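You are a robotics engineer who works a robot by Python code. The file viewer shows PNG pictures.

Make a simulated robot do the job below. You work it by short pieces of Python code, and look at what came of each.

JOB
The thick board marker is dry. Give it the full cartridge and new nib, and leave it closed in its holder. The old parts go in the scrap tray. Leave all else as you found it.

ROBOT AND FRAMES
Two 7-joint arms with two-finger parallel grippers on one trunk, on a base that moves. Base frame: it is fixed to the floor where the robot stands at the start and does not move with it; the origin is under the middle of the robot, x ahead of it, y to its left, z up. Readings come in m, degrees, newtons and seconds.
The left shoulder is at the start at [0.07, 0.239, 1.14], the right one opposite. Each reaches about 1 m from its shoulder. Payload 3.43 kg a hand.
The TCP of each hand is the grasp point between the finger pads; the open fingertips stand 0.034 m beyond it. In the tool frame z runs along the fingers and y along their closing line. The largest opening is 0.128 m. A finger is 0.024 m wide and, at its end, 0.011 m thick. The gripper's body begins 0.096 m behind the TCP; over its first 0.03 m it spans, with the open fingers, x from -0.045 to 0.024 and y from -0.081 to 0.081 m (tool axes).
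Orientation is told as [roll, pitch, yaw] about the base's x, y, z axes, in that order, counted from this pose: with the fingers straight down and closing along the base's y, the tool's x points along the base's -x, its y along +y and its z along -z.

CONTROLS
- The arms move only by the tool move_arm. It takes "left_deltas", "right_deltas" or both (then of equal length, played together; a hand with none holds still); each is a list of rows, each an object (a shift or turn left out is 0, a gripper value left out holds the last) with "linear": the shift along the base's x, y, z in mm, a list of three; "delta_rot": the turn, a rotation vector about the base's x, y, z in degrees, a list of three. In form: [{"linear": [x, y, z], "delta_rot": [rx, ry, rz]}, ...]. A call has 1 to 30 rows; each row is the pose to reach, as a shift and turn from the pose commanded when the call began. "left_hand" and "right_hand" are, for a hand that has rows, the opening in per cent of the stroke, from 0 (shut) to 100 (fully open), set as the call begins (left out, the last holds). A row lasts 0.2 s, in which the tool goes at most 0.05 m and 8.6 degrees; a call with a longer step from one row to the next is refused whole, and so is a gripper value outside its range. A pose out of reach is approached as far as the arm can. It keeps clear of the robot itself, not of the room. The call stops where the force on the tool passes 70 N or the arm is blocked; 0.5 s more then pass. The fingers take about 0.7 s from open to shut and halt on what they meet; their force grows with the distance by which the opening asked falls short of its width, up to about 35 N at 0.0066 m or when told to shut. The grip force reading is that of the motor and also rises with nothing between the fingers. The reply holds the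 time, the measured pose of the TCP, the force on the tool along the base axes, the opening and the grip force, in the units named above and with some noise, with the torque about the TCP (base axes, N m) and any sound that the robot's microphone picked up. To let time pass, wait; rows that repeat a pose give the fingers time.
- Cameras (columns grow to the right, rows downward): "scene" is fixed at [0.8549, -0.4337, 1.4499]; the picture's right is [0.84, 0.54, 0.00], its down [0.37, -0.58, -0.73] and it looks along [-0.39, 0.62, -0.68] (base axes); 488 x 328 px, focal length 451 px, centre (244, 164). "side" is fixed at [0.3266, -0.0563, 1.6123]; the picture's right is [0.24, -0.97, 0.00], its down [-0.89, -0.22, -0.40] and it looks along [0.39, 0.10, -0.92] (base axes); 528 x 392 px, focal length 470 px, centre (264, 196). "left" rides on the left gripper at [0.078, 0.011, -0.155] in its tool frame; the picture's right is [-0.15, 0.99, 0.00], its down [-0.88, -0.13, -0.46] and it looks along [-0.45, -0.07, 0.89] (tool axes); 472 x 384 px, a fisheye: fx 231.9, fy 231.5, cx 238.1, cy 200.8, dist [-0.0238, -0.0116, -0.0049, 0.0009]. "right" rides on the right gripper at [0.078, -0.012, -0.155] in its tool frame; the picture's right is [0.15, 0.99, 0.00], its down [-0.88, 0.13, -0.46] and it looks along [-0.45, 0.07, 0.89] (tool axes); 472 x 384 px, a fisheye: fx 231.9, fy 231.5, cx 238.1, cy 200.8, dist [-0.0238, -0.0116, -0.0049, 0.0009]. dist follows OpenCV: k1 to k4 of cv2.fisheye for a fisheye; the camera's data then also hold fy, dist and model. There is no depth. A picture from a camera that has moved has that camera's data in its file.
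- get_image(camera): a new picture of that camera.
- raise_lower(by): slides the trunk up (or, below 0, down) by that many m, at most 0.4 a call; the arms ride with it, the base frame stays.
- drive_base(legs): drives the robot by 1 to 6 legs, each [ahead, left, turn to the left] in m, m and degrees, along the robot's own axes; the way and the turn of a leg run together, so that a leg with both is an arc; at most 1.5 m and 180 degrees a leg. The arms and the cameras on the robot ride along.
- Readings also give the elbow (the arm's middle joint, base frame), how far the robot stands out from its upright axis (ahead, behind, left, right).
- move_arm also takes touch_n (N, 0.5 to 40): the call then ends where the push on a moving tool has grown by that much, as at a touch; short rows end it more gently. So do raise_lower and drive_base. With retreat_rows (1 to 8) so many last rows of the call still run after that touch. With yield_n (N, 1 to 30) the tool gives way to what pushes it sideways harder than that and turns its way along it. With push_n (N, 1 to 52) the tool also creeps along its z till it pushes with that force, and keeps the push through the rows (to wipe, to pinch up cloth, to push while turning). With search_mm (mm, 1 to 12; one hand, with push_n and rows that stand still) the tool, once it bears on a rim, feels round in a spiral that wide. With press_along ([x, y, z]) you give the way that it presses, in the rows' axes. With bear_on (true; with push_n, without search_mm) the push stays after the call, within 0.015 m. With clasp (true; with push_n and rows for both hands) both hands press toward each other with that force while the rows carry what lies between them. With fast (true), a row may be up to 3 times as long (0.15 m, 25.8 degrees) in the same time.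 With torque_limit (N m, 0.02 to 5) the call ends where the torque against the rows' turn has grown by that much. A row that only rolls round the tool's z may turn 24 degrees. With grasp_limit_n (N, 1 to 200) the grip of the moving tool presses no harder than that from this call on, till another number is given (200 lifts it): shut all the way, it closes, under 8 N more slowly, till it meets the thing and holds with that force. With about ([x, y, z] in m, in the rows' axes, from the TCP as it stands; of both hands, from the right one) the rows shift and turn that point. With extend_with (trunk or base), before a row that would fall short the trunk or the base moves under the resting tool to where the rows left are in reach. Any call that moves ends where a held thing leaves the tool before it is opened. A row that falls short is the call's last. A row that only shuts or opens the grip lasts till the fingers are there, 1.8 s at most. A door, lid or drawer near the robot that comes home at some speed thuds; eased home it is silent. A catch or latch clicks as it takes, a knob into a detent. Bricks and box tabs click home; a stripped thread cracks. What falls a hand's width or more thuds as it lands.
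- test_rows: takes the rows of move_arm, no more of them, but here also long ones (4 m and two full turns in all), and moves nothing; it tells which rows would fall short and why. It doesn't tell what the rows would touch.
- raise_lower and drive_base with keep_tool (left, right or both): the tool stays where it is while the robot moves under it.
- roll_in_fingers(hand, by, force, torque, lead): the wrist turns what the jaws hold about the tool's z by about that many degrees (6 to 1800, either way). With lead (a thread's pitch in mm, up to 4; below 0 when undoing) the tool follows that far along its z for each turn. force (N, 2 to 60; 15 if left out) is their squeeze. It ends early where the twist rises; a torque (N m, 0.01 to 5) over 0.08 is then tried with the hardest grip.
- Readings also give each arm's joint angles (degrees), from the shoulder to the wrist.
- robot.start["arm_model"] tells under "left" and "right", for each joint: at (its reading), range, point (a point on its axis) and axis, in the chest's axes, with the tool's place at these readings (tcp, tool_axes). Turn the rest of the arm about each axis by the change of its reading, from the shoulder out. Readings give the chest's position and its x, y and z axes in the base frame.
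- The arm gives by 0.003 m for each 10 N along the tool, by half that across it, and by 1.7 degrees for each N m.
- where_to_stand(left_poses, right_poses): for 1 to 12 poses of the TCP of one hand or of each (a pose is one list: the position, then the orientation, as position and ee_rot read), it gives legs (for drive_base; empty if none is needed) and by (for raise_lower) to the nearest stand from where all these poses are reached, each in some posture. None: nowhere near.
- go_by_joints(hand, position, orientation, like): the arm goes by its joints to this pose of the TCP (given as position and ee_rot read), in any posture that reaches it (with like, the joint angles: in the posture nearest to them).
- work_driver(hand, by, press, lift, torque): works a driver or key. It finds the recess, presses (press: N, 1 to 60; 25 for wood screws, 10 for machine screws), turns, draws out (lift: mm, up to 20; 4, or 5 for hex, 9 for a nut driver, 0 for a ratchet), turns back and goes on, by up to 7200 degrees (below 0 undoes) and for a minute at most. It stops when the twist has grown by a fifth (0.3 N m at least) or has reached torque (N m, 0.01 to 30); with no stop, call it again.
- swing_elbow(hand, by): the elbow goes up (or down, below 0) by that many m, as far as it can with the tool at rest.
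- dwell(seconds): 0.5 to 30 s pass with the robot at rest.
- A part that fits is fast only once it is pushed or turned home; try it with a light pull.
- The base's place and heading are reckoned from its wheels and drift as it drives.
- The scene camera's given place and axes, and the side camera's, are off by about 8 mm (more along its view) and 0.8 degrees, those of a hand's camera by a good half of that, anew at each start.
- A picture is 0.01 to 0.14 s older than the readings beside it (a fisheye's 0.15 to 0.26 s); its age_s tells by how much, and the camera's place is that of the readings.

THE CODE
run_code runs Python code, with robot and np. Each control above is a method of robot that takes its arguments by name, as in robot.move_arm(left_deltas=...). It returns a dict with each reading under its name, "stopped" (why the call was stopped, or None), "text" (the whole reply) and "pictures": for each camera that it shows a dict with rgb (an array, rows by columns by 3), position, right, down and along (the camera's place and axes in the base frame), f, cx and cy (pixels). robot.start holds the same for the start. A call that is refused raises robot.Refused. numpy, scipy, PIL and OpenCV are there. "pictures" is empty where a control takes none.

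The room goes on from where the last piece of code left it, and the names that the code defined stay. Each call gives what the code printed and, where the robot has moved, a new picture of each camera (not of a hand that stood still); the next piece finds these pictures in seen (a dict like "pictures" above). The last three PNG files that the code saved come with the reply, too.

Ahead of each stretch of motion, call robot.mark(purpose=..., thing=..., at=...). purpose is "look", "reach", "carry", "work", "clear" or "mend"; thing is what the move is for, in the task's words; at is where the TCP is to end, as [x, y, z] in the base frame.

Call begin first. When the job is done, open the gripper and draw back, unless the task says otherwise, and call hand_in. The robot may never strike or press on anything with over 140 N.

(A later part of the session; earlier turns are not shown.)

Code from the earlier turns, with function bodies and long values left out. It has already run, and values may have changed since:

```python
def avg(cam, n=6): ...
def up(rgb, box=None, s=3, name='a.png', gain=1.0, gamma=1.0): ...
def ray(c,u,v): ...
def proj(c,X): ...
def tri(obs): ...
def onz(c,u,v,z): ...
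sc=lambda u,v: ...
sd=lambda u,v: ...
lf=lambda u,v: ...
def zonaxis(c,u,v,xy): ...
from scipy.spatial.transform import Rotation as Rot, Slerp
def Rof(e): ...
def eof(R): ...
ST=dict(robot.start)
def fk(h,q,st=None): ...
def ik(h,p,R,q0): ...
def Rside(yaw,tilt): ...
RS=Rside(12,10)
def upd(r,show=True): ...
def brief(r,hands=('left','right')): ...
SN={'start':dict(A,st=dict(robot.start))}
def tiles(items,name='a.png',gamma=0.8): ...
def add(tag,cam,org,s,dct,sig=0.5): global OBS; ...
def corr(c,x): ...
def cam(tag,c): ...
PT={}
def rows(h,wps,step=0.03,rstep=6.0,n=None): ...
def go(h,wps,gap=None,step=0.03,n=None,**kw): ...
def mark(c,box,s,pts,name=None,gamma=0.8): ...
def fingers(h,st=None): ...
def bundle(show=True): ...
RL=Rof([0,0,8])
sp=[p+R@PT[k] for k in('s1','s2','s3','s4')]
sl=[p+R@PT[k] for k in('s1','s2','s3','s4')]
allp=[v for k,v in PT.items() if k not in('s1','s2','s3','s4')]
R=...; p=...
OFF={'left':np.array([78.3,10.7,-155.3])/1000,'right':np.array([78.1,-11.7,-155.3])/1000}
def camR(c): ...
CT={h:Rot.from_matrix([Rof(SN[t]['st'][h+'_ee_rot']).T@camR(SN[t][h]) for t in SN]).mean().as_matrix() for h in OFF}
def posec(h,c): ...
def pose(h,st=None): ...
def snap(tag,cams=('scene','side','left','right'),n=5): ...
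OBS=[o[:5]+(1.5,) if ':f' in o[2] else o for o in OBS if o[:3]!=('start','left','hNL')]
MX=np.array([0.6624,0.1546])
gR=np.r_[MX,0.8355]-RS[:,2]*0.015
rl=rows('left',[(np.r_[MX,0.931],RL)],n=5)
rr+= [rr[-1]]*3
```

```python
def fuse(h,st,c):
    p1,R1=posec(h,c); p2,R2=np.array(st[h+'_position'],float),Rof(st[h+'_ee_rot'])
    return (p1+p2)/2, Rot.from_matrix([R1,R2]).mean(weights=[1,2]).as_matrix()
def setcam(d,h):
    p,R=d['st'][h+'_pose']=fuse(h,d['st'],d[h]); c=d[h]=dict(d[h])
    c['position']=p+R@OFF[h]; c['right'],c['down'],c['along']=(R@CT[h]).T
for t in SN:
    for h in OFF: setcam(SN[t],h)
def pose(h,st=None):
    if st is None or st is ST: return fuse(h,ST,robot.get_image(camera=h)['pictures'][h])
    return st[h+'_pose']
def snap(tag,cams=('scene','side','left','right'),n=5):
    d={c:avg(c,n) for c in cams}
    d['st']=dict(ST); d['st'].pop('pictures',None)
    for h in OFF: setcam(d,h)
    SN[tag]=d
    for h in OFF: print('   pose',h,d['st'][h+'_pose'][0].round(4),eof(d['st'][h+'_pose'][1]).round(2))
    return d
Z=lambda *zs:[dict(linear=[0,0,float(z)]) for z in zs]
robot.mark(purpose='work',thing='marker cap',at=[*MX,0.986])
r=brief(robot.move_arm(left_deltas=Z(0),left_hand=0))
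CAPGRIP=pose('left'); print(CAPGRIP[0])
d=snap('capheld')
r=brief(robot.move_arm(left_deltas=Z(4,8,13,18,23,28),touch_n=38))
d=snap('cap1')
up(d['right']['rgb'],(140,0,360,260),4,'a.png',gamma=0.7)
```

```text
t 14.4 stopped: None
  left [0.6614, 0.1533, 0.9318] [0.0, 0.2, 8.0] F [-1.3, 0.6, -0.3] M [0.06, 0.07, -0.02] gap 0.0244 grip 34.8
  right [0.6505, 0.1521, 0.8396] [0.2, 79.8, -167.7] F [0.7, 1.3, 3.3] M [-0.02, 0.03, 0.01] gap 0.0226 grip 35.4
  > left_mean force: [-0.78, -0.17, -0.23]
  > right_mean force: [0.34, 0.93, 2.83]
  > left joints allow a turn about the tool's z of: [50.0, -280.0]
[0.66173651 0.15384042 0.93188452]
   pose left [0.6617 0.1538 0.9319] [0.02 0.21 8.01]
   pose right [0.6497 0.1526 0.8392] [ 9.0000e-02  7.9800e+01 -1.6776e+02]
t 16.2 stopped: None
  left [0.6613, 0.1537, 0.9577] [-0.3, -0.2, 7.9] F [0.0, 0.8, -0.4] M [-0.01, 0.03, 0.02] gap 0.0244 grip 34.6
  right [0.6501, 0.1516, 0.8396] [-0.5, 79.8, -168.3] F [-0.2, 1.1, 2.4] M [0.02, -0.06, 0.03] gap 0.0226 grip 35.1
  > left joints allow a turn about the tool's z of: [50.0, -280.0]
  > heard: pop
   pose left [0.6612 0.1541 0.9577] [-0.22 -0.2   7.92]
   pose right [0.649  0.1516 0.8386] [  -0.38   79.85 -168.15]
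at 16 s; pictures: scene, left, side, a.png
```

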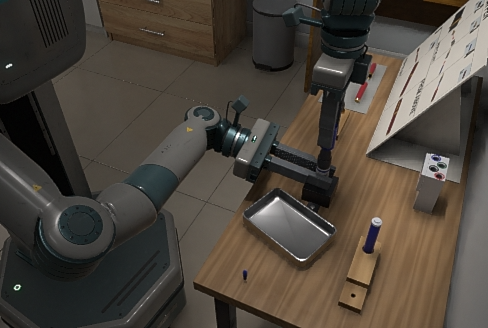

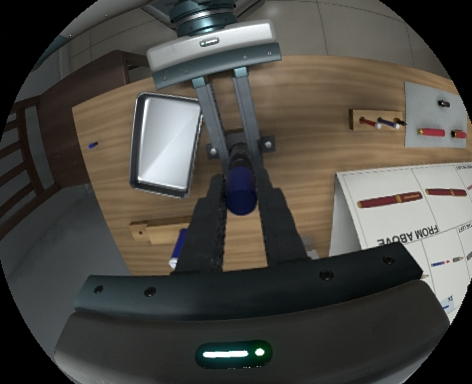

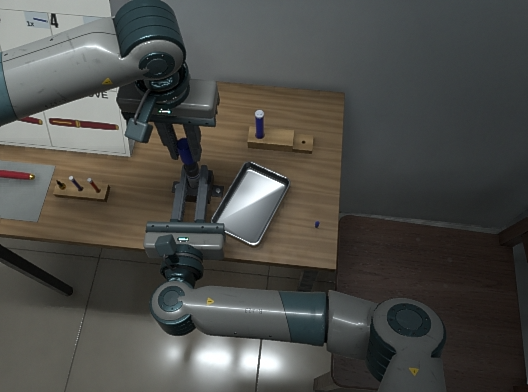

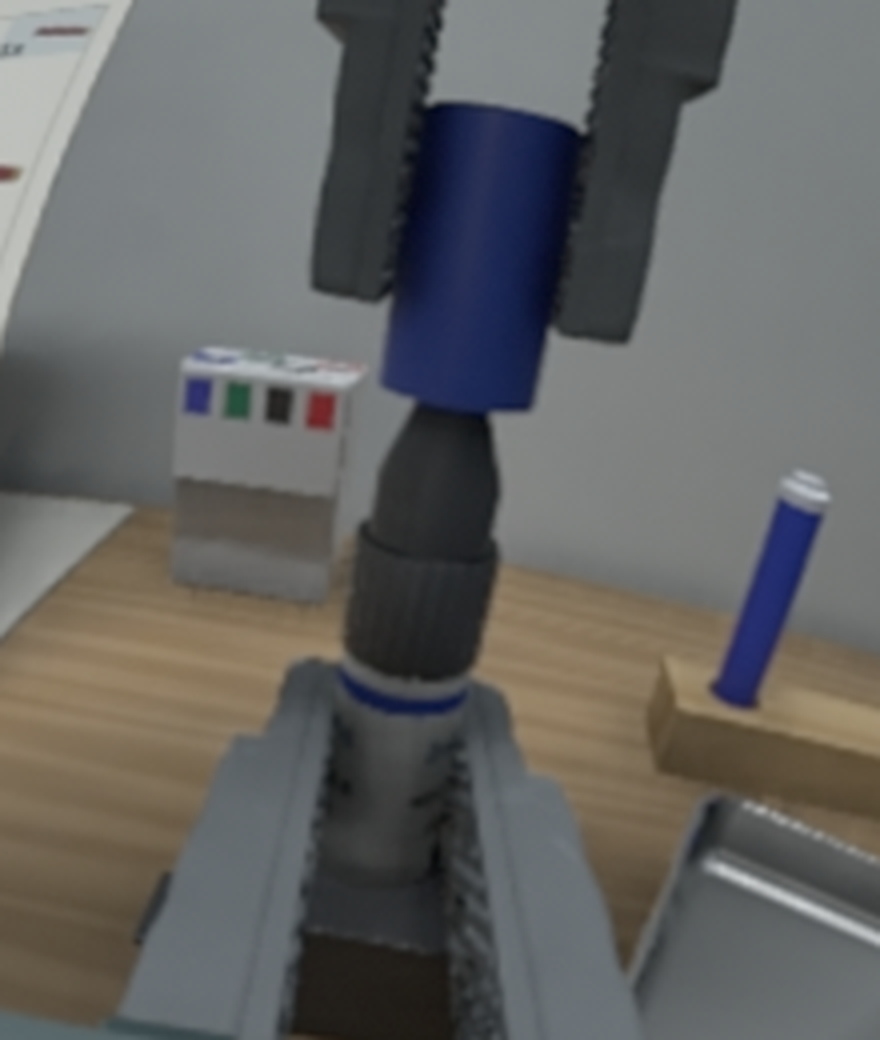

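```python
CAPP=np.array([0.672,0.260])
robot.mark(purpose='carry',thing='marker cap',at=[*CAPP,0.83])
r=go('left',[((0.6615,0.156,0.986),RL),((0.667,0.215,0.975),None),((*CAPP,0.90),None),((*CAPP,0.837),None)])
r=brief(robot.move_arm(left_deltas=Z(-2,-4,-5.5,-7,-8.5,-10,-11.5,-13),touch_n=2.5))
d=snap('capdown')
up(d['right']['rgb'],(40,40,360,260),4,'a.png',gamma=0.7)
up(d['right']['rgb'],(215,55,295,185),9,'b.png',gamma=0.7)
```

```text
t 18.9 stopped: None
  left [0.6716, 0.2609, 0.8369] [0.3, 0.0, 8.0] F [-0.1, 0.2, -0.8] M [0.0, 0.01, 0.01] gap 0.0244 grip 34.9
  right [0.6502, 0.1516, 0.8396] [-0.3, 79.9, -168.2] F [-0.1, 0.9, 2.4] M [0.03, -0.02, 0.04] gap 0.0226 grip 35.5
  > left joints allow a turn about the tool's z of: [40.0, -300.0]
t 21.2 stopped: stopped in row 8 (left hand): the force on the tool changed by as much as was asked; the commanded pose now lies on the row's line, as far along as the tool got
  left [0.6724, 0.2583, 0.8282] [0.3, 0.0, 8.0] F [-0.8, -0.8, 1.2] M [-0.02, 0.02, 0.01] gap 0.0244 grip 34.6
  right [0.6503, 0.1516, 0.8396] [-0.1, 79.8, -168.0] F [0.7, 0.7, 2.6] M [0.03, -0.05, 0.03] gap 0.0226 grip 34.8
  > left joints allow a turn about the tool's z of: [40.0, -300.0]
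   pose left [0.6722 0.2586 0.8283] [0.25 0.06 8.01]
   pose right [0.6492 0.1517 0.8386] [-2.0000e-02  7.9830e+01 -1.6787e+02]
at 21 s; pictures: scene, left, side, a.png, b.png
```

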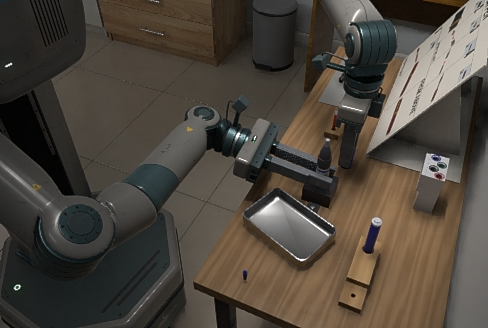

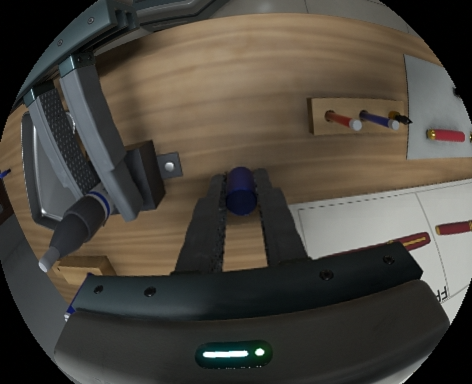

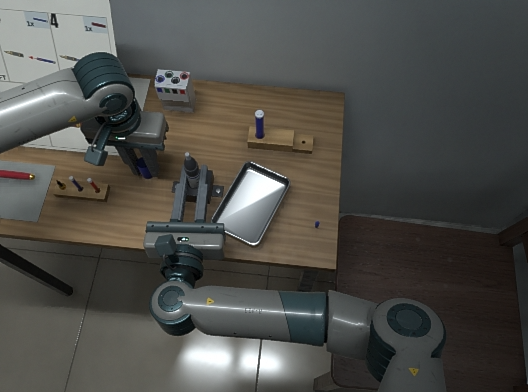

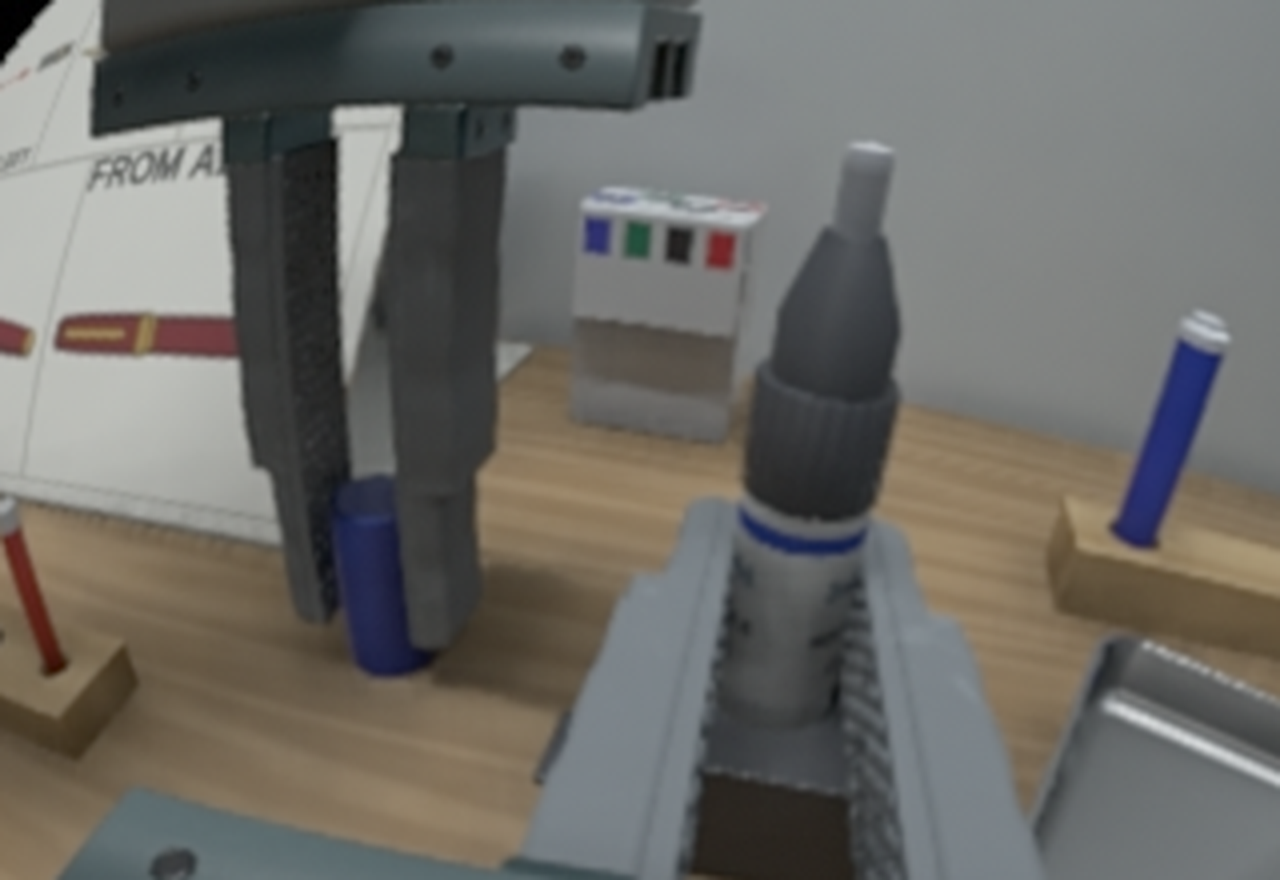

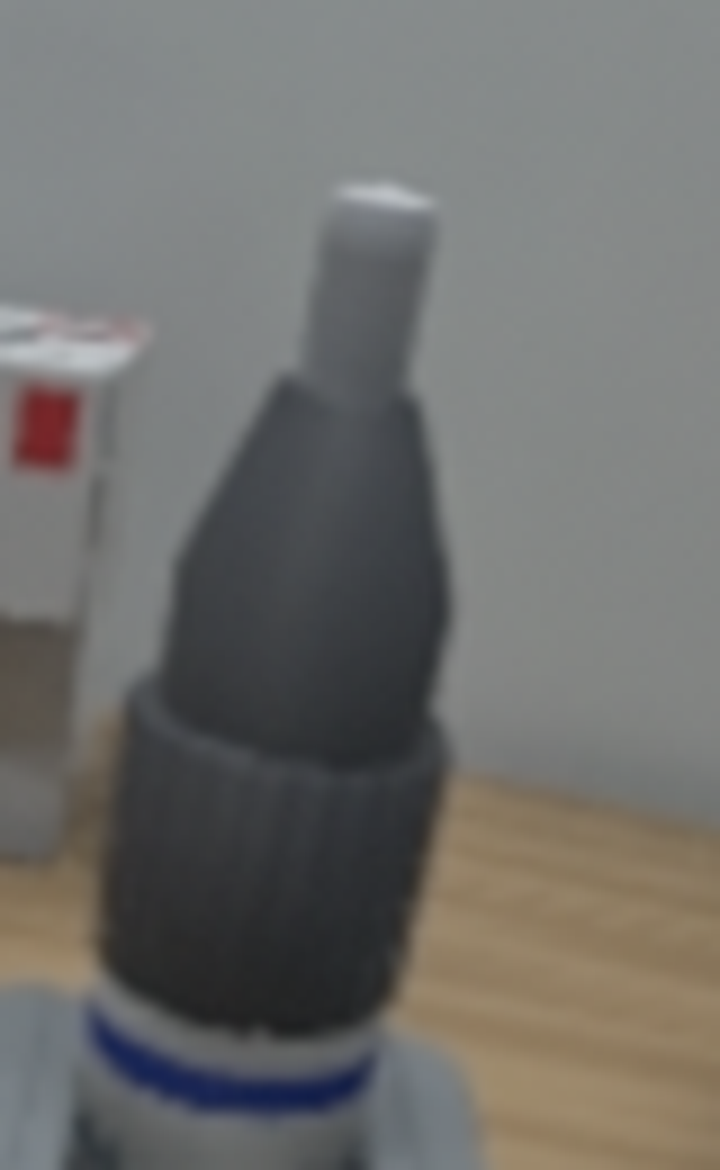

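```python
CAPPARK=pose('left')
add('capdown','right',(40,40),4,{'L:s1':(572,57),'L:s2':(441,57),'L:s3':(193,81),'L:s4':(118,97),'carttop':(1208,318)})
add('g1','left',(140,120),5,dict(screwR=(354,185),screwL=(648,146)))
bundle()
c=cam('capdown','right'); mxy=np.array([0.6616,0.154])
for nm,a,b in [('nibtop',(335,193),(436,205)),('nib',(318,240),(434,255)),('nibbase',(302,378),(408,393)),('conetop',(281,378),(421,398)),('conebot',(175,570),(453,608)),('gripTop',(128,695),(452,742)),('gripBot',(98,955),(400,998))]:
    X,Y=[zonaxis(c,215+u/9,55+v/9,mxy) for u,v in(a,b)]; print(nm,np.linalg.norm(X-Y).round(4),(X+Y)/2)
print(zonaxis(c,215+385/9,55+184/9,mxy))
up(d['left']['rgb'],(20,140,190,290),7,'a.png',gamma=0.6)
```

```text
scene [ 8.6 -1.4  7.6] [-1.37 -0.21  0.1 ]
side [4.6 3.9 1.7] [ 0.06 -0.03  0.31]
left [-1.5 -0.4  2.2] [0.24 0.07 0.09]
right [2.2 0.6 6.3] [-0.22 -0.42 -0.33]
captop [0.6625 0.1546 0.9303] [0.7 0.3 0.7]
cartbase [0.7951 0.0628 0.806 ] [1.  0.5 0.9]
carttop [0.7945 0.0635 0.8848] [0.9 0.5 0.8]
hFL [0.6862 0.1854 0.8134] [1.  0.5 0.9]
hFR [0.6936 0.1316 0.8132] [0.9 0.5 1. ]
hNL [0.6327 0.1786 0.8124] [0.9 0.5 1. ]
hNR [0.6398 0.1242 0.8127] [0.9 0.5 1.1]
hbNR [0.6396 0.1241 0.7812] [0.8 0.5 1. ]
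nibbot [ 0.6413 -0.0837  0.7804] [0.7 0.5 0.9]
nibhole [ 0.8064 -0.0235  0.7943] [0.8 0.5 0.9]
nibtop [ 0.6413 -0.0834  0.8016] [0.7 0.5 0.9]
screwL [0.6572 0.1951 0.7845] [1.3 0.8 3.8]
screwR [0.6677 0.116  0.7844] [0.8 0.4 0.9]
s1 [ 0.0237 -0.0529 -0.1047] [0.6 0.2 0.7]
s2 [ 0.0238 -0.029  -0.1048] [0.6 0.1 0.7]
s3 [ 0.0238  0.029  -0.1048] [0.6 0.2 0.7]
s4 [ 0.0237  0.0529 -0.1047] [0.6 0.2 0.7]
rms 0.73 [(('start', 'left', 'carttop'), array([-0. ,  1.2])), (('start', 'left', 'screwR'), array([0.8, 0.7])), (('via', 'right', 'R:s4'), array([ 0.1, -1. ])), (('pre', 'right', 'hNR'), array([0.2, 1.8])), (('over', 'left', 'screwL'), array([-1.8,  0.2])), (('over', 'left', 'R:s3'), array([ 0.2, -1. ])), (('over', 'left', 'R:s2'), array([ 0.1, -1. ])), (('over', 'left', 'R:s1'), array([ 0.1, -1.1])), (('capdown', 'right', 'L:s1'), array([0.9, 0.7]))]
nibtop 0.0069 [0.6615 0.1539 0.9235]
nib 0.008 [0.6615  0.15395 0.9199 ]
nibbase 0.0075 [0.66155 0.1537  0.90955]
conetop 0.0098 [0.66145 0.15395 0.9093 ]
conebot 0.0202 [0.6609  0.1539  0.89395]
gripTop 0.0243 [0.6606 0.1539 0.8836]
gripBot 0.0242 [0.66065 0.15355 0.86135]
[0.6616 0.1542 0.9246]
at 21 s; pictures: a.png
```

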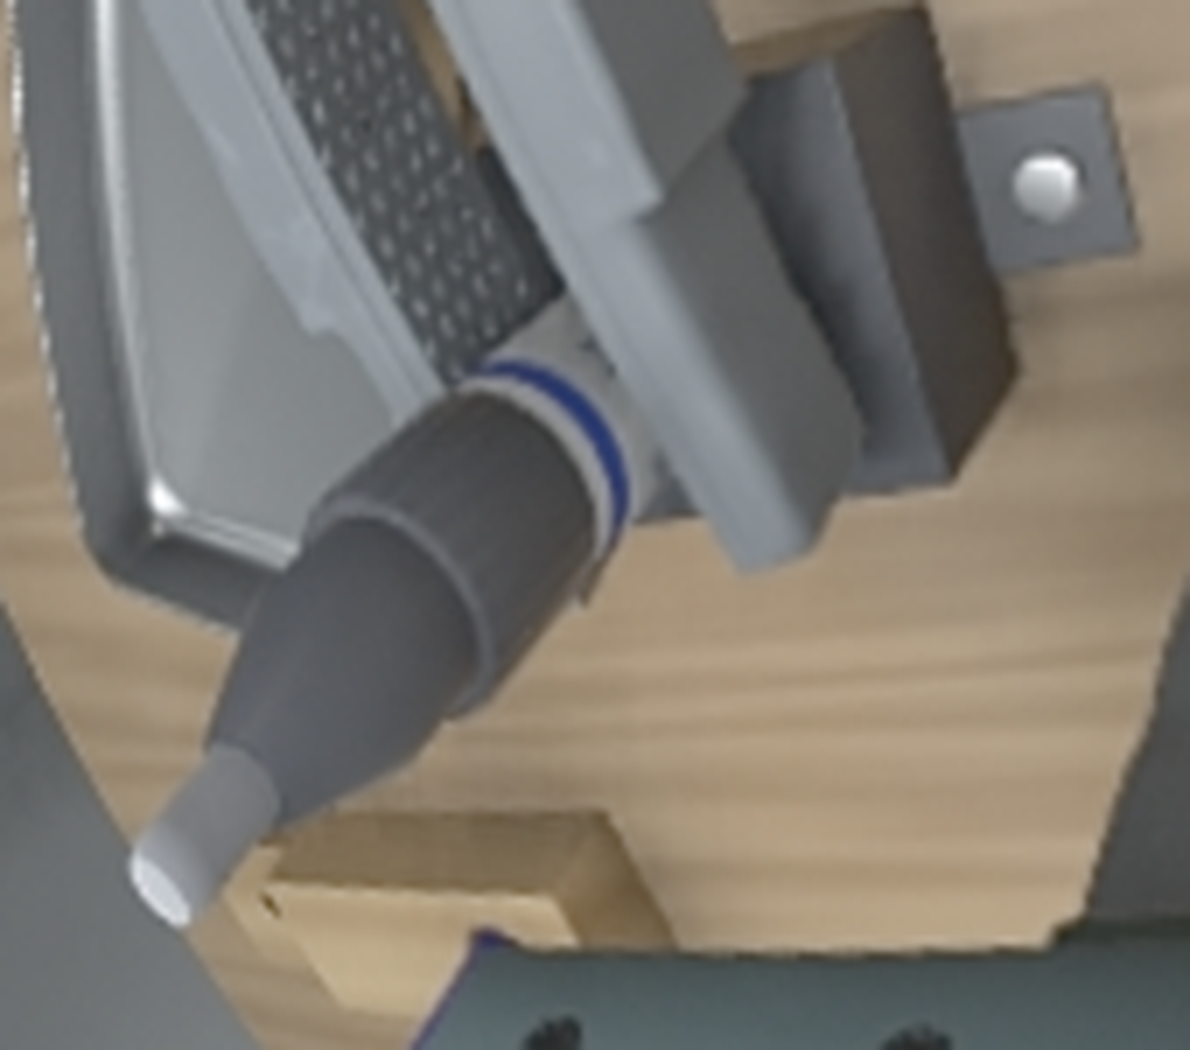

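```python
print(tri([(cam('capdown','left'),20+160/7,140+887/7),(cam('capdown','right'),215+385/9,55+197/9)]))
def go(h,wps,gap=None,step=0.03,n=None,wait=0,**kw):
    a={h+'_deltas':Z(*[0]*wait)+rows(h,wps,step,n=n)}
    if gap is not None: a[h+'_hand']=float(np.clip(gap/0.128*100,0,100))
    return brief(robot.move_arm(**a,**kw))
NX=np.array([0.6617,0.1540])
robot.mark(purpose='reach',thing='old nib',at=[*NX,0.945])
r=go('left',[((0.672,0.259,0.885),RL),((0.667,0.22,0.965),None),((*NX,0.972),None),((*NX,0.952),None)],gap=0.036,wait=2)
d=snap('nibover')
mark(cam('nibover','right'),(180,20,340,180),6,fingers('left'),'a.png',gamma=0.7)
mark(cam('nibover','left'),(190,130,290,230),9,fingers('left')+[pose('left')[0]+pose('left')[1][:,2]*z for z in (.028,.043)],'b.png',gamma=0.6)
```

```text
(array([0.661 , 0.154 , 0.9234]), [0.0003, 0.0003])
t 24.6 stopped: None
  left [0.6604, 0.1536, 0.954] [-0.1, 0.2, 7.9] F [0.8, -0.6, -0.2] M [0.02, -0.02, 0.05] gap 0.0365 grip 0.2
  right [0.6503, 0.1518, 0.8396] [0.1, 79.8, -167.8] F [-0.9, -0.4, 0.6] M [0.01, -0.03, -0.01] gap 0.0226 grip 35.0
  > left joints allow a turn about the tool's z of: [50.0, -280.0]
   pose left [0.6598 0.154  0.954 ] [-0.05  0.16  7.93]
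   pose right [0.6495 0.1518 0.8388] [ 4.0000e-02  7.9810e+01 -1.6784e+02]
at 25 s; pictures: scene, left, side, a.png, b.png
```

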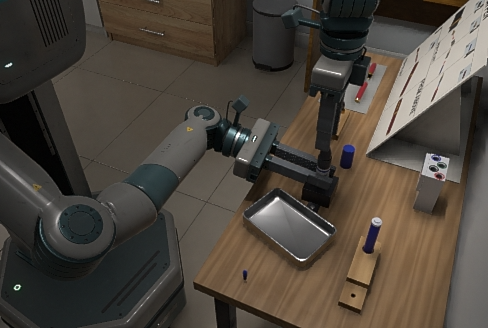

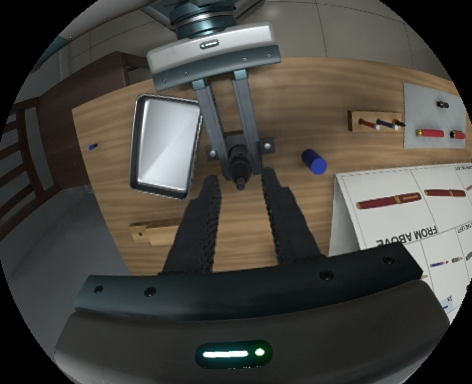

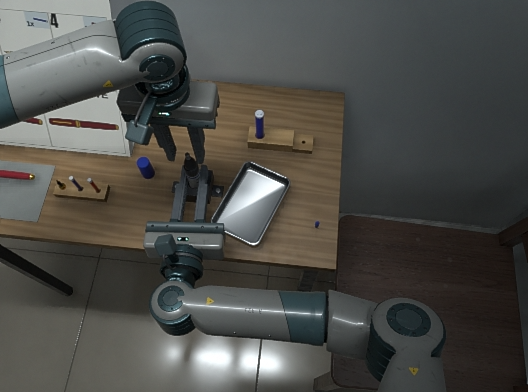

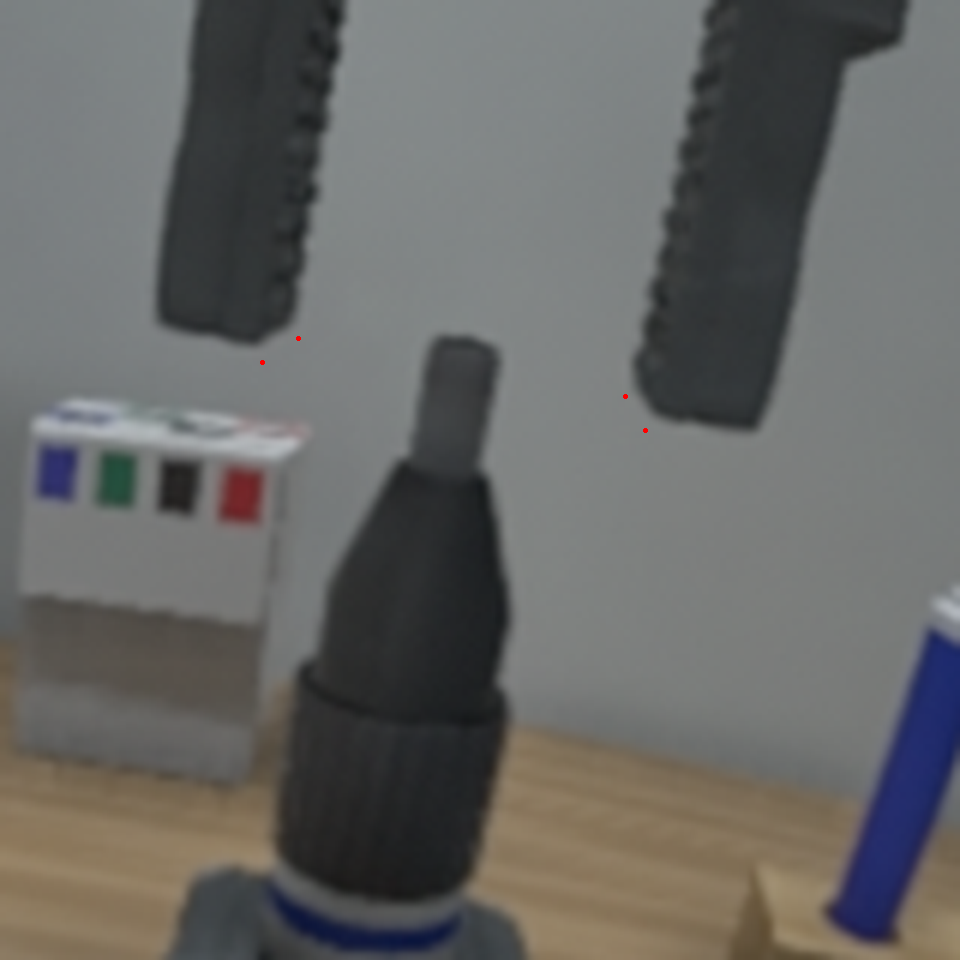

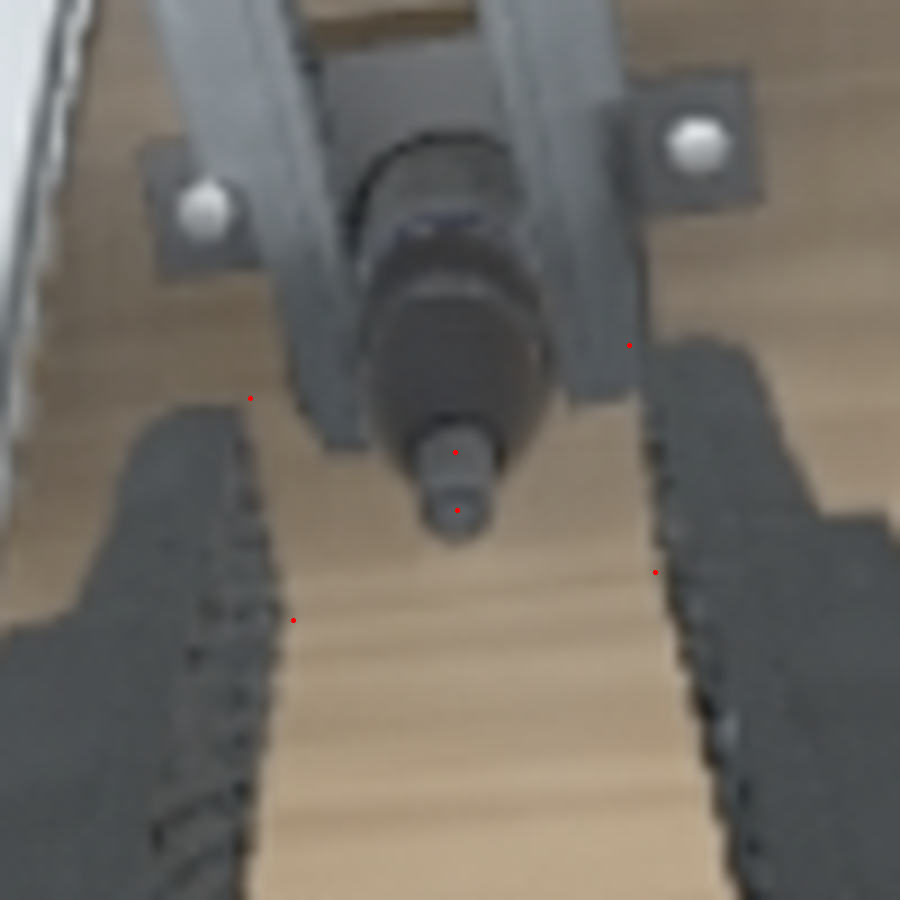

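```python
r=brief(robot.move_arm(left_deltas=[dict(linear=[0.4,0,-6]),dict(linear=[0.6,0,-10])],left_hand=14))
robot.mark(purpose='work',thing='old nib',at=[*NX,0.966])
r=brief(robot.move_arm(left_deltas=Z(0),left_hand=0))
d=snap('nibheld')
r=brief(robot.move_arm(left_deltas=Z(4,8,13,18,23),touch_n=30))
d=snap('nibout')
tiles([(SN['nibheld']['right'],(200,20,320,180),6),(d['right'],(200,20,320,180),6)],'a.png',0.7)
tiles([(SN['nibheld']['left'],(205,140,275,220),9),(d['left'],(205,140,275,220),9)],'b.png',0.6)
```

```text
t 25.5 stopped: None
  left [0.6629, 0.1546, 0.9421] [-0.1, 0.3, 7.9] F [-0.7, 1.0, 0.2] M [-0.01, 0.0, 0.0] gap 0.0185 grip 0.0
  right [0.6503, 0.1518, 0.8396] [0.1, 79.8, -167.8] F [0.3, -1.1, 0.6] M [-0.03, 0.01, 0.02] gap 0.0226 grip 35.3
  > left joints allow a turn about the tool's z of: [50.0, -280.0]
t 26.0 stopped: None
  left [0.6625, 0.1541, 0.9434] [-0.2, 0.2, 7.9] F [-0.6, -0.5, 3.2] M [0.0, 0.02, 0.02] gap 0.0066 grip 34.6
  right [0.6503, 0.1518, 0.8396] [0.6, 79.8, -167.4] F [1.5, 0.2, 0.6] M [-0.05, -0.03, -0.03] gap 0.0226 grip 34.9
  > left_mean force: [-0.17, -0.12, 0.75]
  > right_mean force: [0.7, 0.21, 0.65]
  > left joints allow a turn about the tool's z of: [50.0, -280.0]
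   pose left [0.6622 0.1541 0.9436] [-0.16  0.21  7.95]
   pose right [0.6495 0.1519 0.8387] [   0.5    79.81 -167.44]
t 27.5 stopped: None
  left [0.6621, 0.1555, 0.9646] [-0.1, 0.3, 7.9] F [0.6, -0.4, -0.2] M [0.0, -0.02, 0.03] gap 0.0066 grip 35.2
  right [0.6501, 0.152, 0.8396] [-0.1, 79.9, -168.0] F [-0.3, -0.1, 1.2] M [-0.02, 0.0, 0.03] gap 0.0226 grip 34.6
  > left joints allow a turn about the tool's z of: [50.0, -280.0]
  > heard: pop
   pose left [0.6619 0.1557 0.9647] [-0.06  0.32  7.92]
   pose right [0.6493 0.1521 0.8388] [  -0.18   79.87 -168.05]
at 28 s; pictures: scene, left, side, a.png, b.png
```

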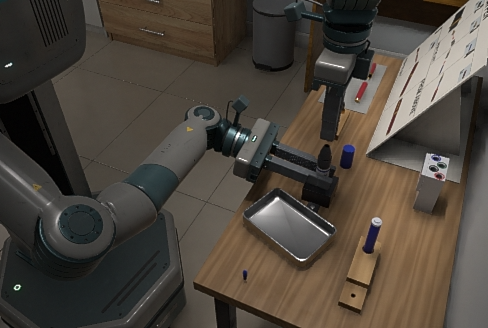

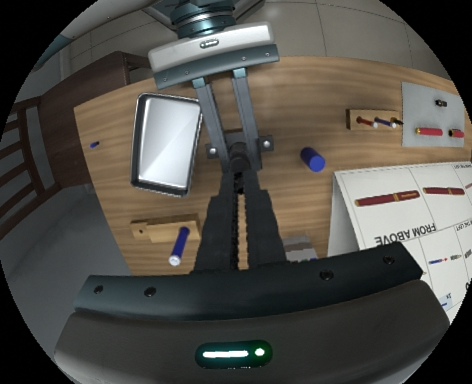

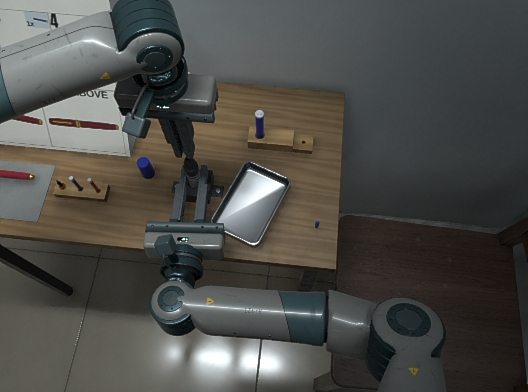

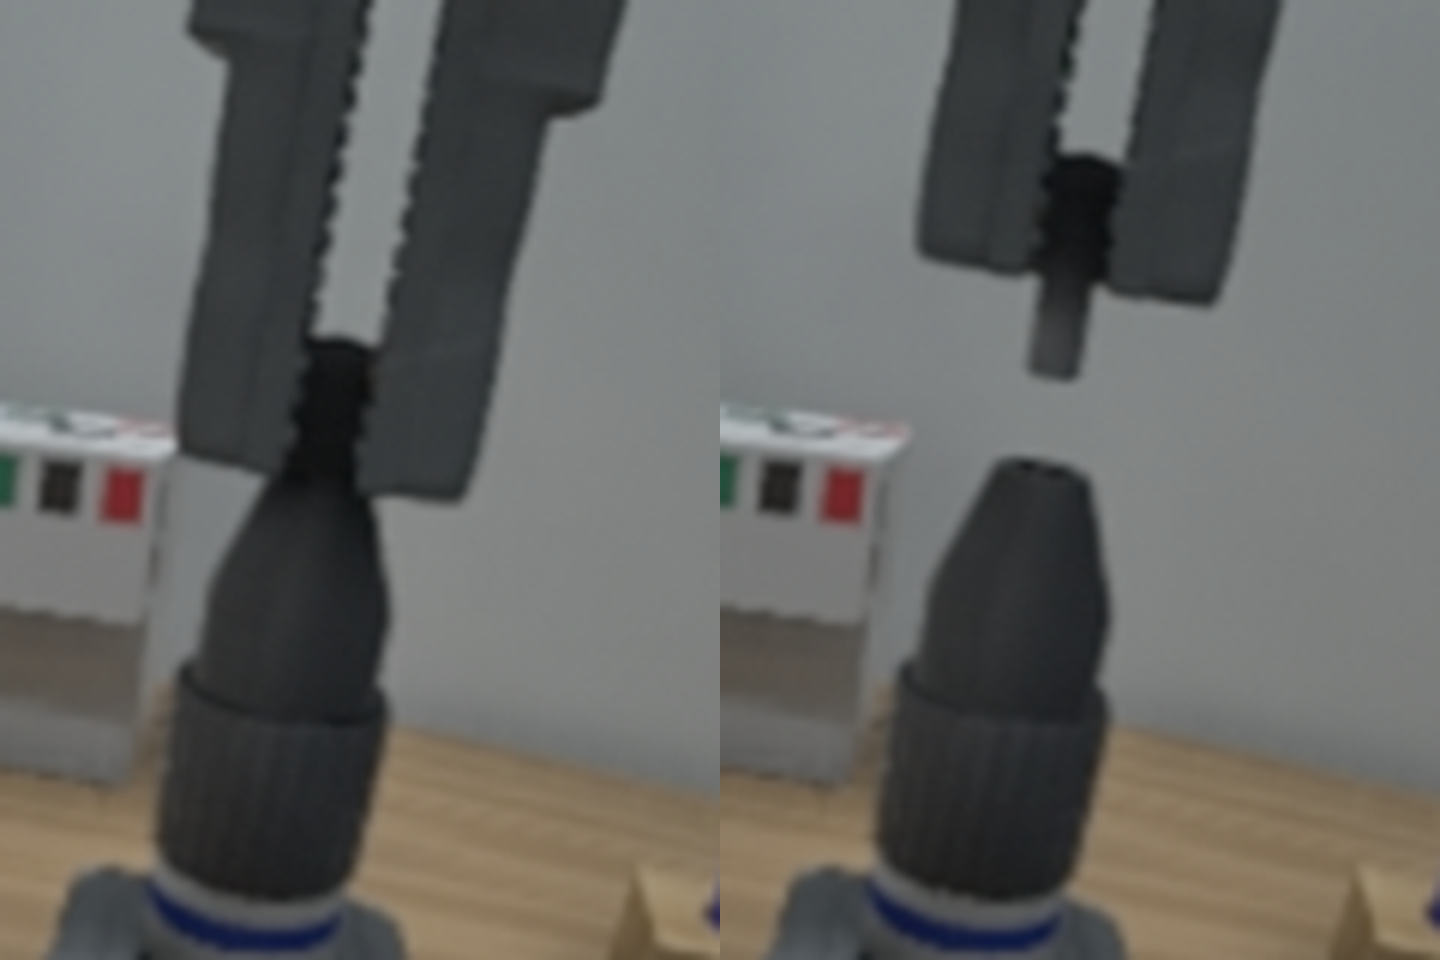

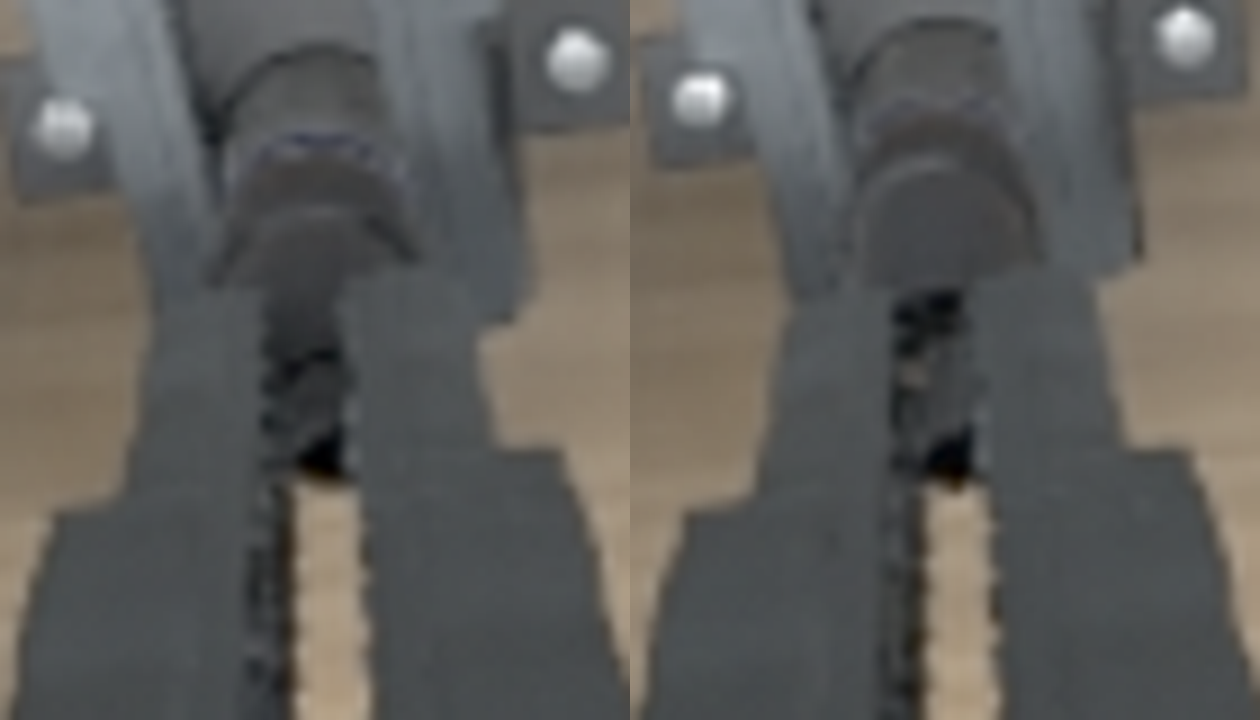

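```python
cS,cD=cam('start','scene'),cam('start','side')
TR=[tri([(cS,230+a[0]/7,120+a[1]/7),(cD,160+b[0]/8,100+b[1]/8)])[0] for a,b in [((333,477),(415,985)),((93,660),(765,1158)),((497,983),(1038,645)),((742,772),(703,492))]]
print(np.array(TR),np.mean(TR,0))
tp=np.mean(TR,0)[:2]+np.array([-0.015,-0.022])
rw=rows('left',[((0.660,0.10,0.955),RL),((*tp,0.89),None),((*tp,0.832),None)])
print(robot.test_rows(left_deltas=rw)['text'])
```

```text
[[ 0.5949  0.105   0.8038]
 [ 0.5736  0.0168  0.8025]
 [ 0.7099 -0.0164  0.8063]
 [ 0.7324  0.0721  0.805 ]] [0.6527   0.044375 0.8044  ]
every row is in reach
at 28 s; pictures: scene, side
```

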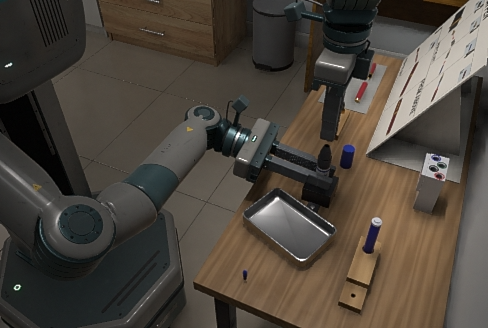

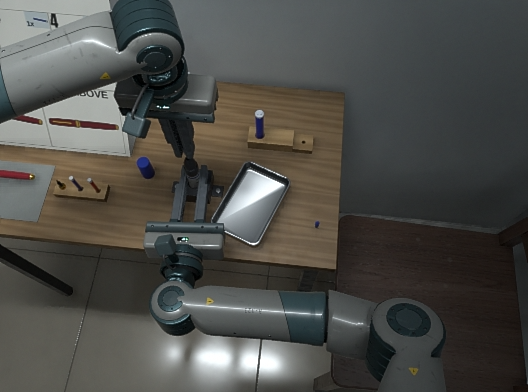

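```python
tp=np.array([0.635,0.031])
robot.mark(purpose='carry',thing='old nib',at=[*tp,0.83])
r=go('left',[((0.660,0.10,0.955),RL),((*tp,0.89),None),((*tp,0.830),None)])
print(ST['left_elbow'],ST['left_joint angles'],ST['chest position'])
d=snap('nibtray')
up(d['left']['rgb'],(60,60,420,290),4,'a.png',gamma=0.8)
up(d['right']['rgb'],(220,60,460,310),5,'b.png',gamma=0.7)
```

```text
t 30.1 stopped: None
  left [0.6365, 0.0287, 0.8297] [-0.3, -0.3, 8.0] F [-0.4, -0.5, -0.3] M [-0.01, -0.01, 0.01] gap 0.0066 grip 35.8
  right [0.6503, 0.1516, 0.8396] [-0.2, 79.9, -168.1] F [0.4, 1.3, 1.0] M [0.02, 0.0, 0.0] gap 0.0226 grip 35.0
  > left joints allow a turn about the tool's z of: [70.0, -280.0]
[0.4835, 0.3347, 1.0835] [82.1, 17.1, -89.0, 87.0, -97.9, 87.9, -102.0] [0.0062, 0.0006, 1.1401]
   pose left [0.6367 0.0289 0.8301] [-0.3  -0.26  8.03]
   pose right [0.6495 0.1517 0.8388] [  -0.27   79.87 -168.14]
at 30 s; pictures: scene, left, side, a.png, b.png
```

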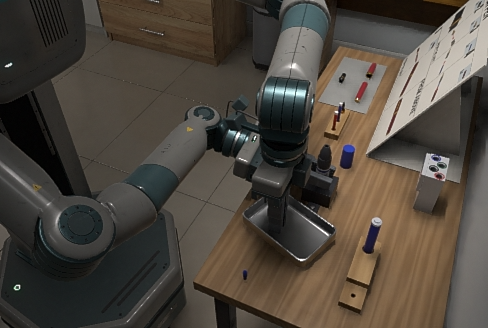

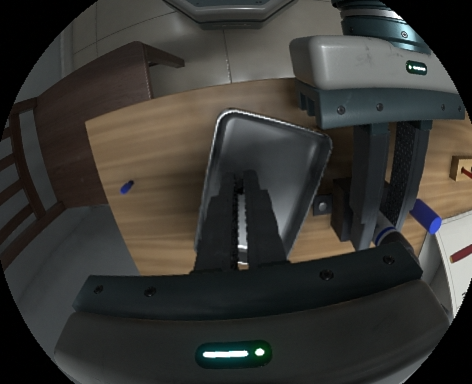

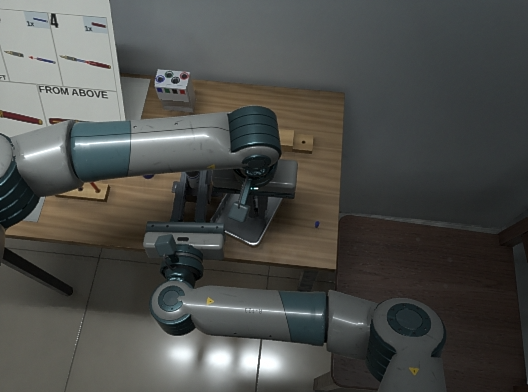

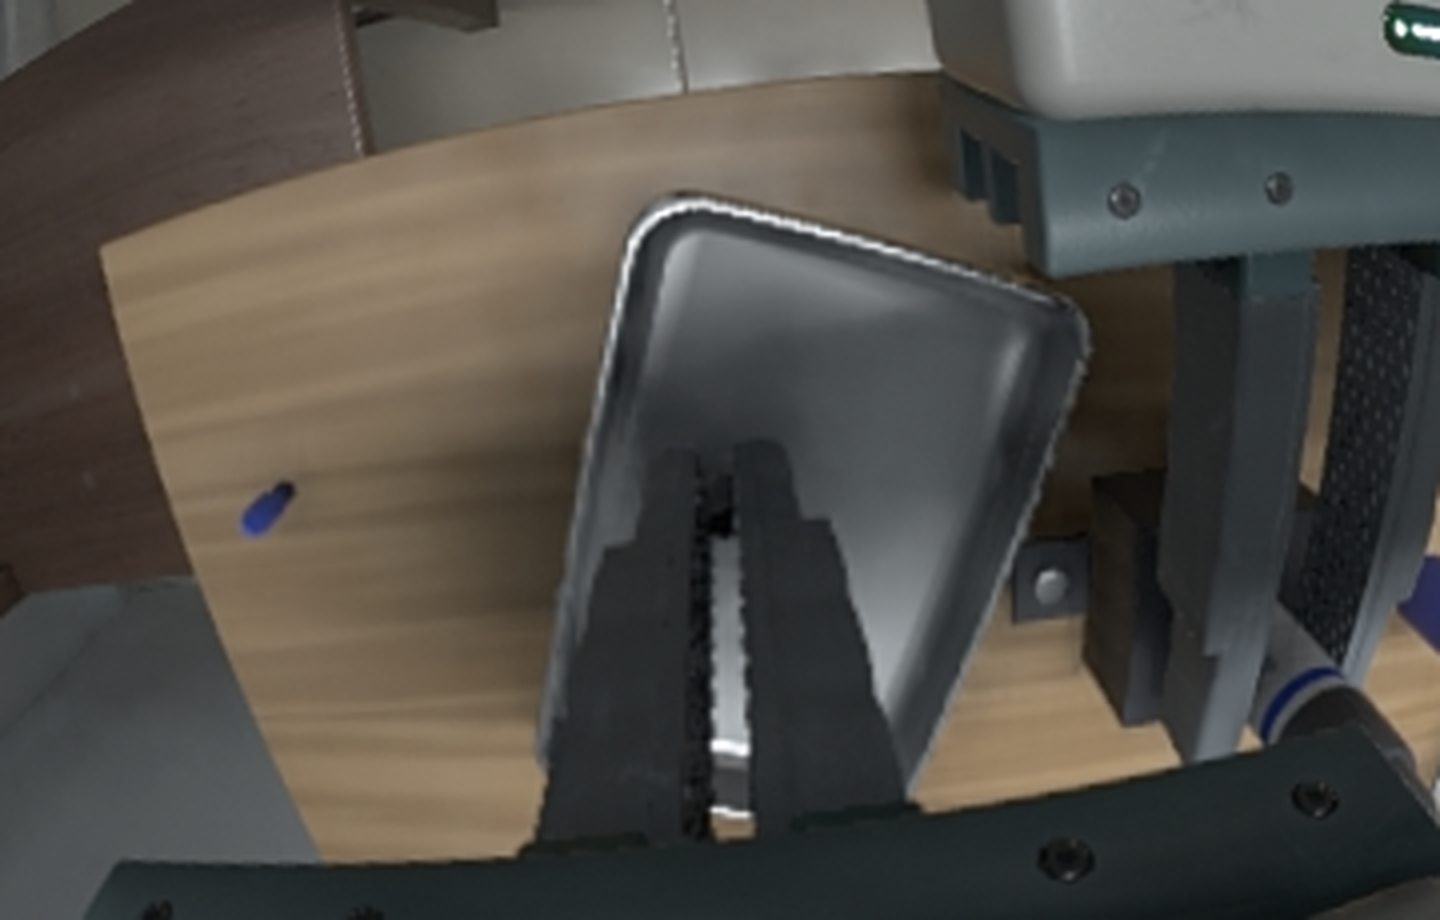

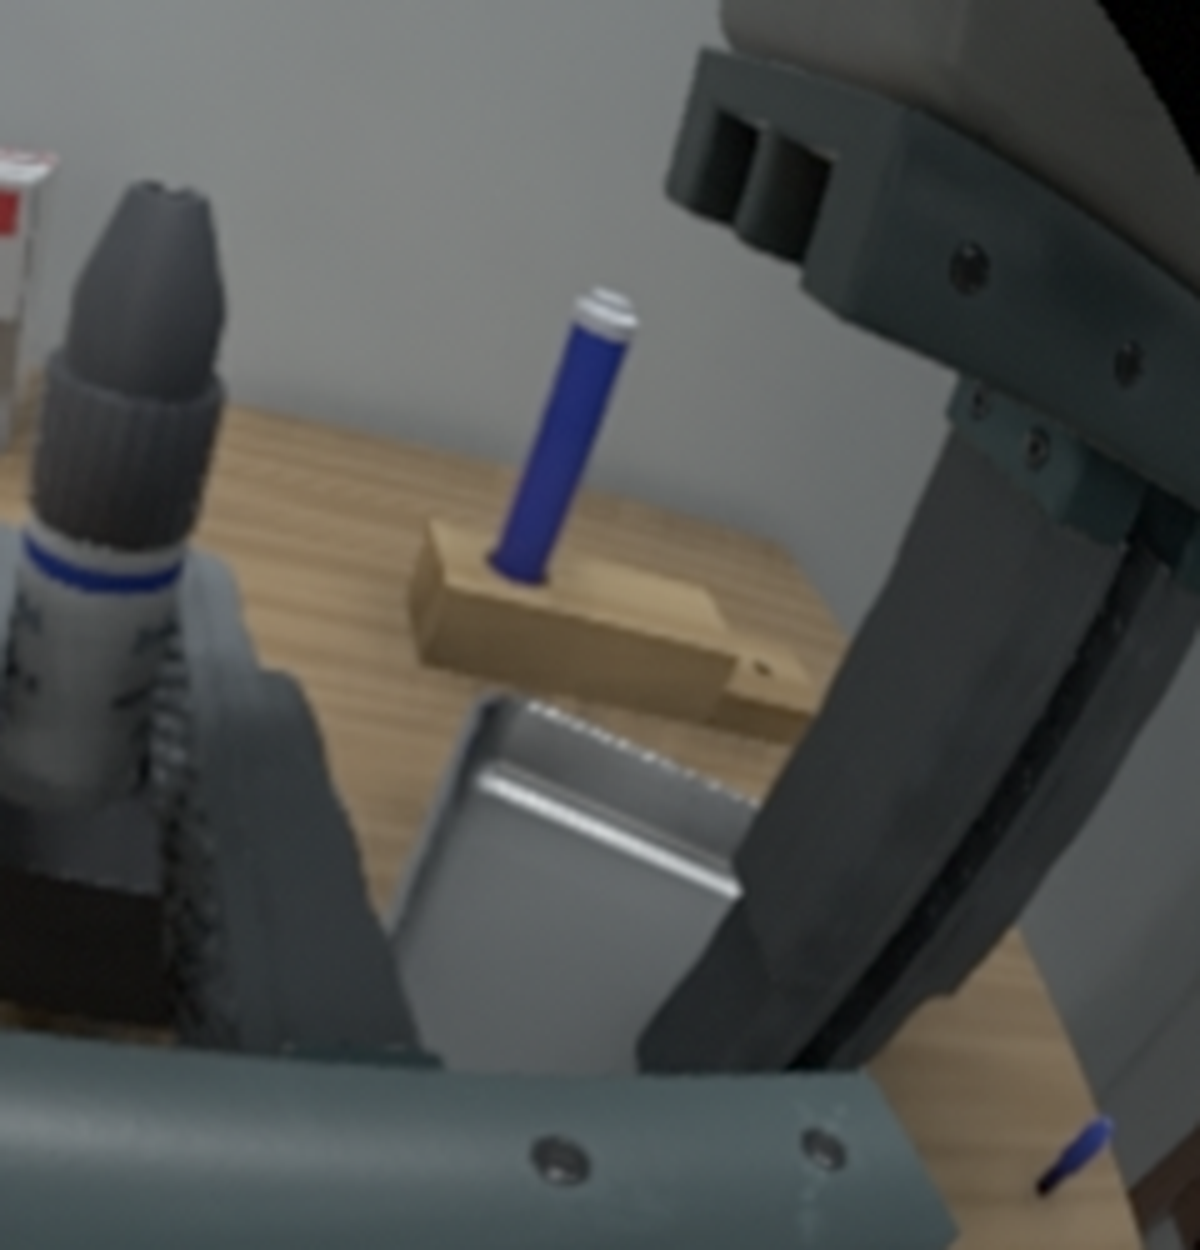

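```python
add('nibtray','left',(60,60),4,{'R:s4':(1125,201),'R:s3':(1279,189),'screwR':(1050,584),'nibtop':(256,521),'nibbot':(286,491),'hbNR':(1091,478)})
add('nibtray','right',(220,60),5,{'L:s4':(968,266),'L:s3':(1128,363),'nibhole':(762,667),'nibtop':(1098,1135),'nibbot':(1045,1187)})
add('capdown','left',(20,140),7,{'screwL':(1047,186),'hFL':(950,485)})
robot.mark(purpose='clear',thing='old nib',at=[0.638,0.032,0.875])
r=go('left',[((0.638,0.032,0.875),RL)],gap=0.018,wait=2,n=2)
robot.mark(purpose='reach',thing='marker front section',at=[0.6613,0.1538,0.897])
r=go('left',[((0.646,0.07,0.958),Rof([0,0,-4])),((0.661,0.153,0.965),Rof([0,0,-24])),((0.6613,0.1538,0.915),Rof([0,0,-28]))],gap=0.042)
d=snap('secover')
mark(cam('secover','right'),(180,40,340,200),6,fingers('left'),'a.png',gamma=0.7)
p,R=pose('left')
mark(cam('secover','left'),(180,140,300,270),8,fingers('left')+[p+R[:,2]*(p[2]-z) for z in (.909,.883)],'b.png',gamma=0.6)
```

```text
t 31.7 stopped: None
  left [0.6376, 0.0326, 0.8758] [0.1, 0.1, 8.0] F [-0.1, 0.4, 0.5] M [-0.02, 0.02, -0.01] gap 0.0188 grip 0.1
  right [0.6503, 0.1516, 0.8396] [-0.2, 79.9, -168.1] F [-0.4, 0.5, 0.3] M [0.01, -0.05, 0.04] gap 0.0226 grip 34.7
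  > left joints allow a turn about the tool's z of: [70.0, -280.0]
t 34.8 stopped: None
  left [0.6621, 0.1541, 0.9129] [0.0, -0.2, -28.0] F [-0.1, -0.2, 0.4] M [0.02, -0.02, 0.02] gap 0.0425 grip 0.0
  right [0.6502, 0.1518, 0.8396] [0.0, 79.9, -167.9] F [0.0, -0.4, 0.8] M [0.01, -0.02, 0.0] gap 0.0226 grip 34.5
  > left joints allow a turn about the tool's z of: [20.0, -320.0]
   pose left [0.6622 0.1539 0.9137] [  0.04  -0.22 -27.98]
   pose right [0.6494 0.1518 0.8388] [-5.0000e-02  7.9870e+01 -1.6793e+02]
at 35 s; pictures: scene, left, side, a.png, b.png
```

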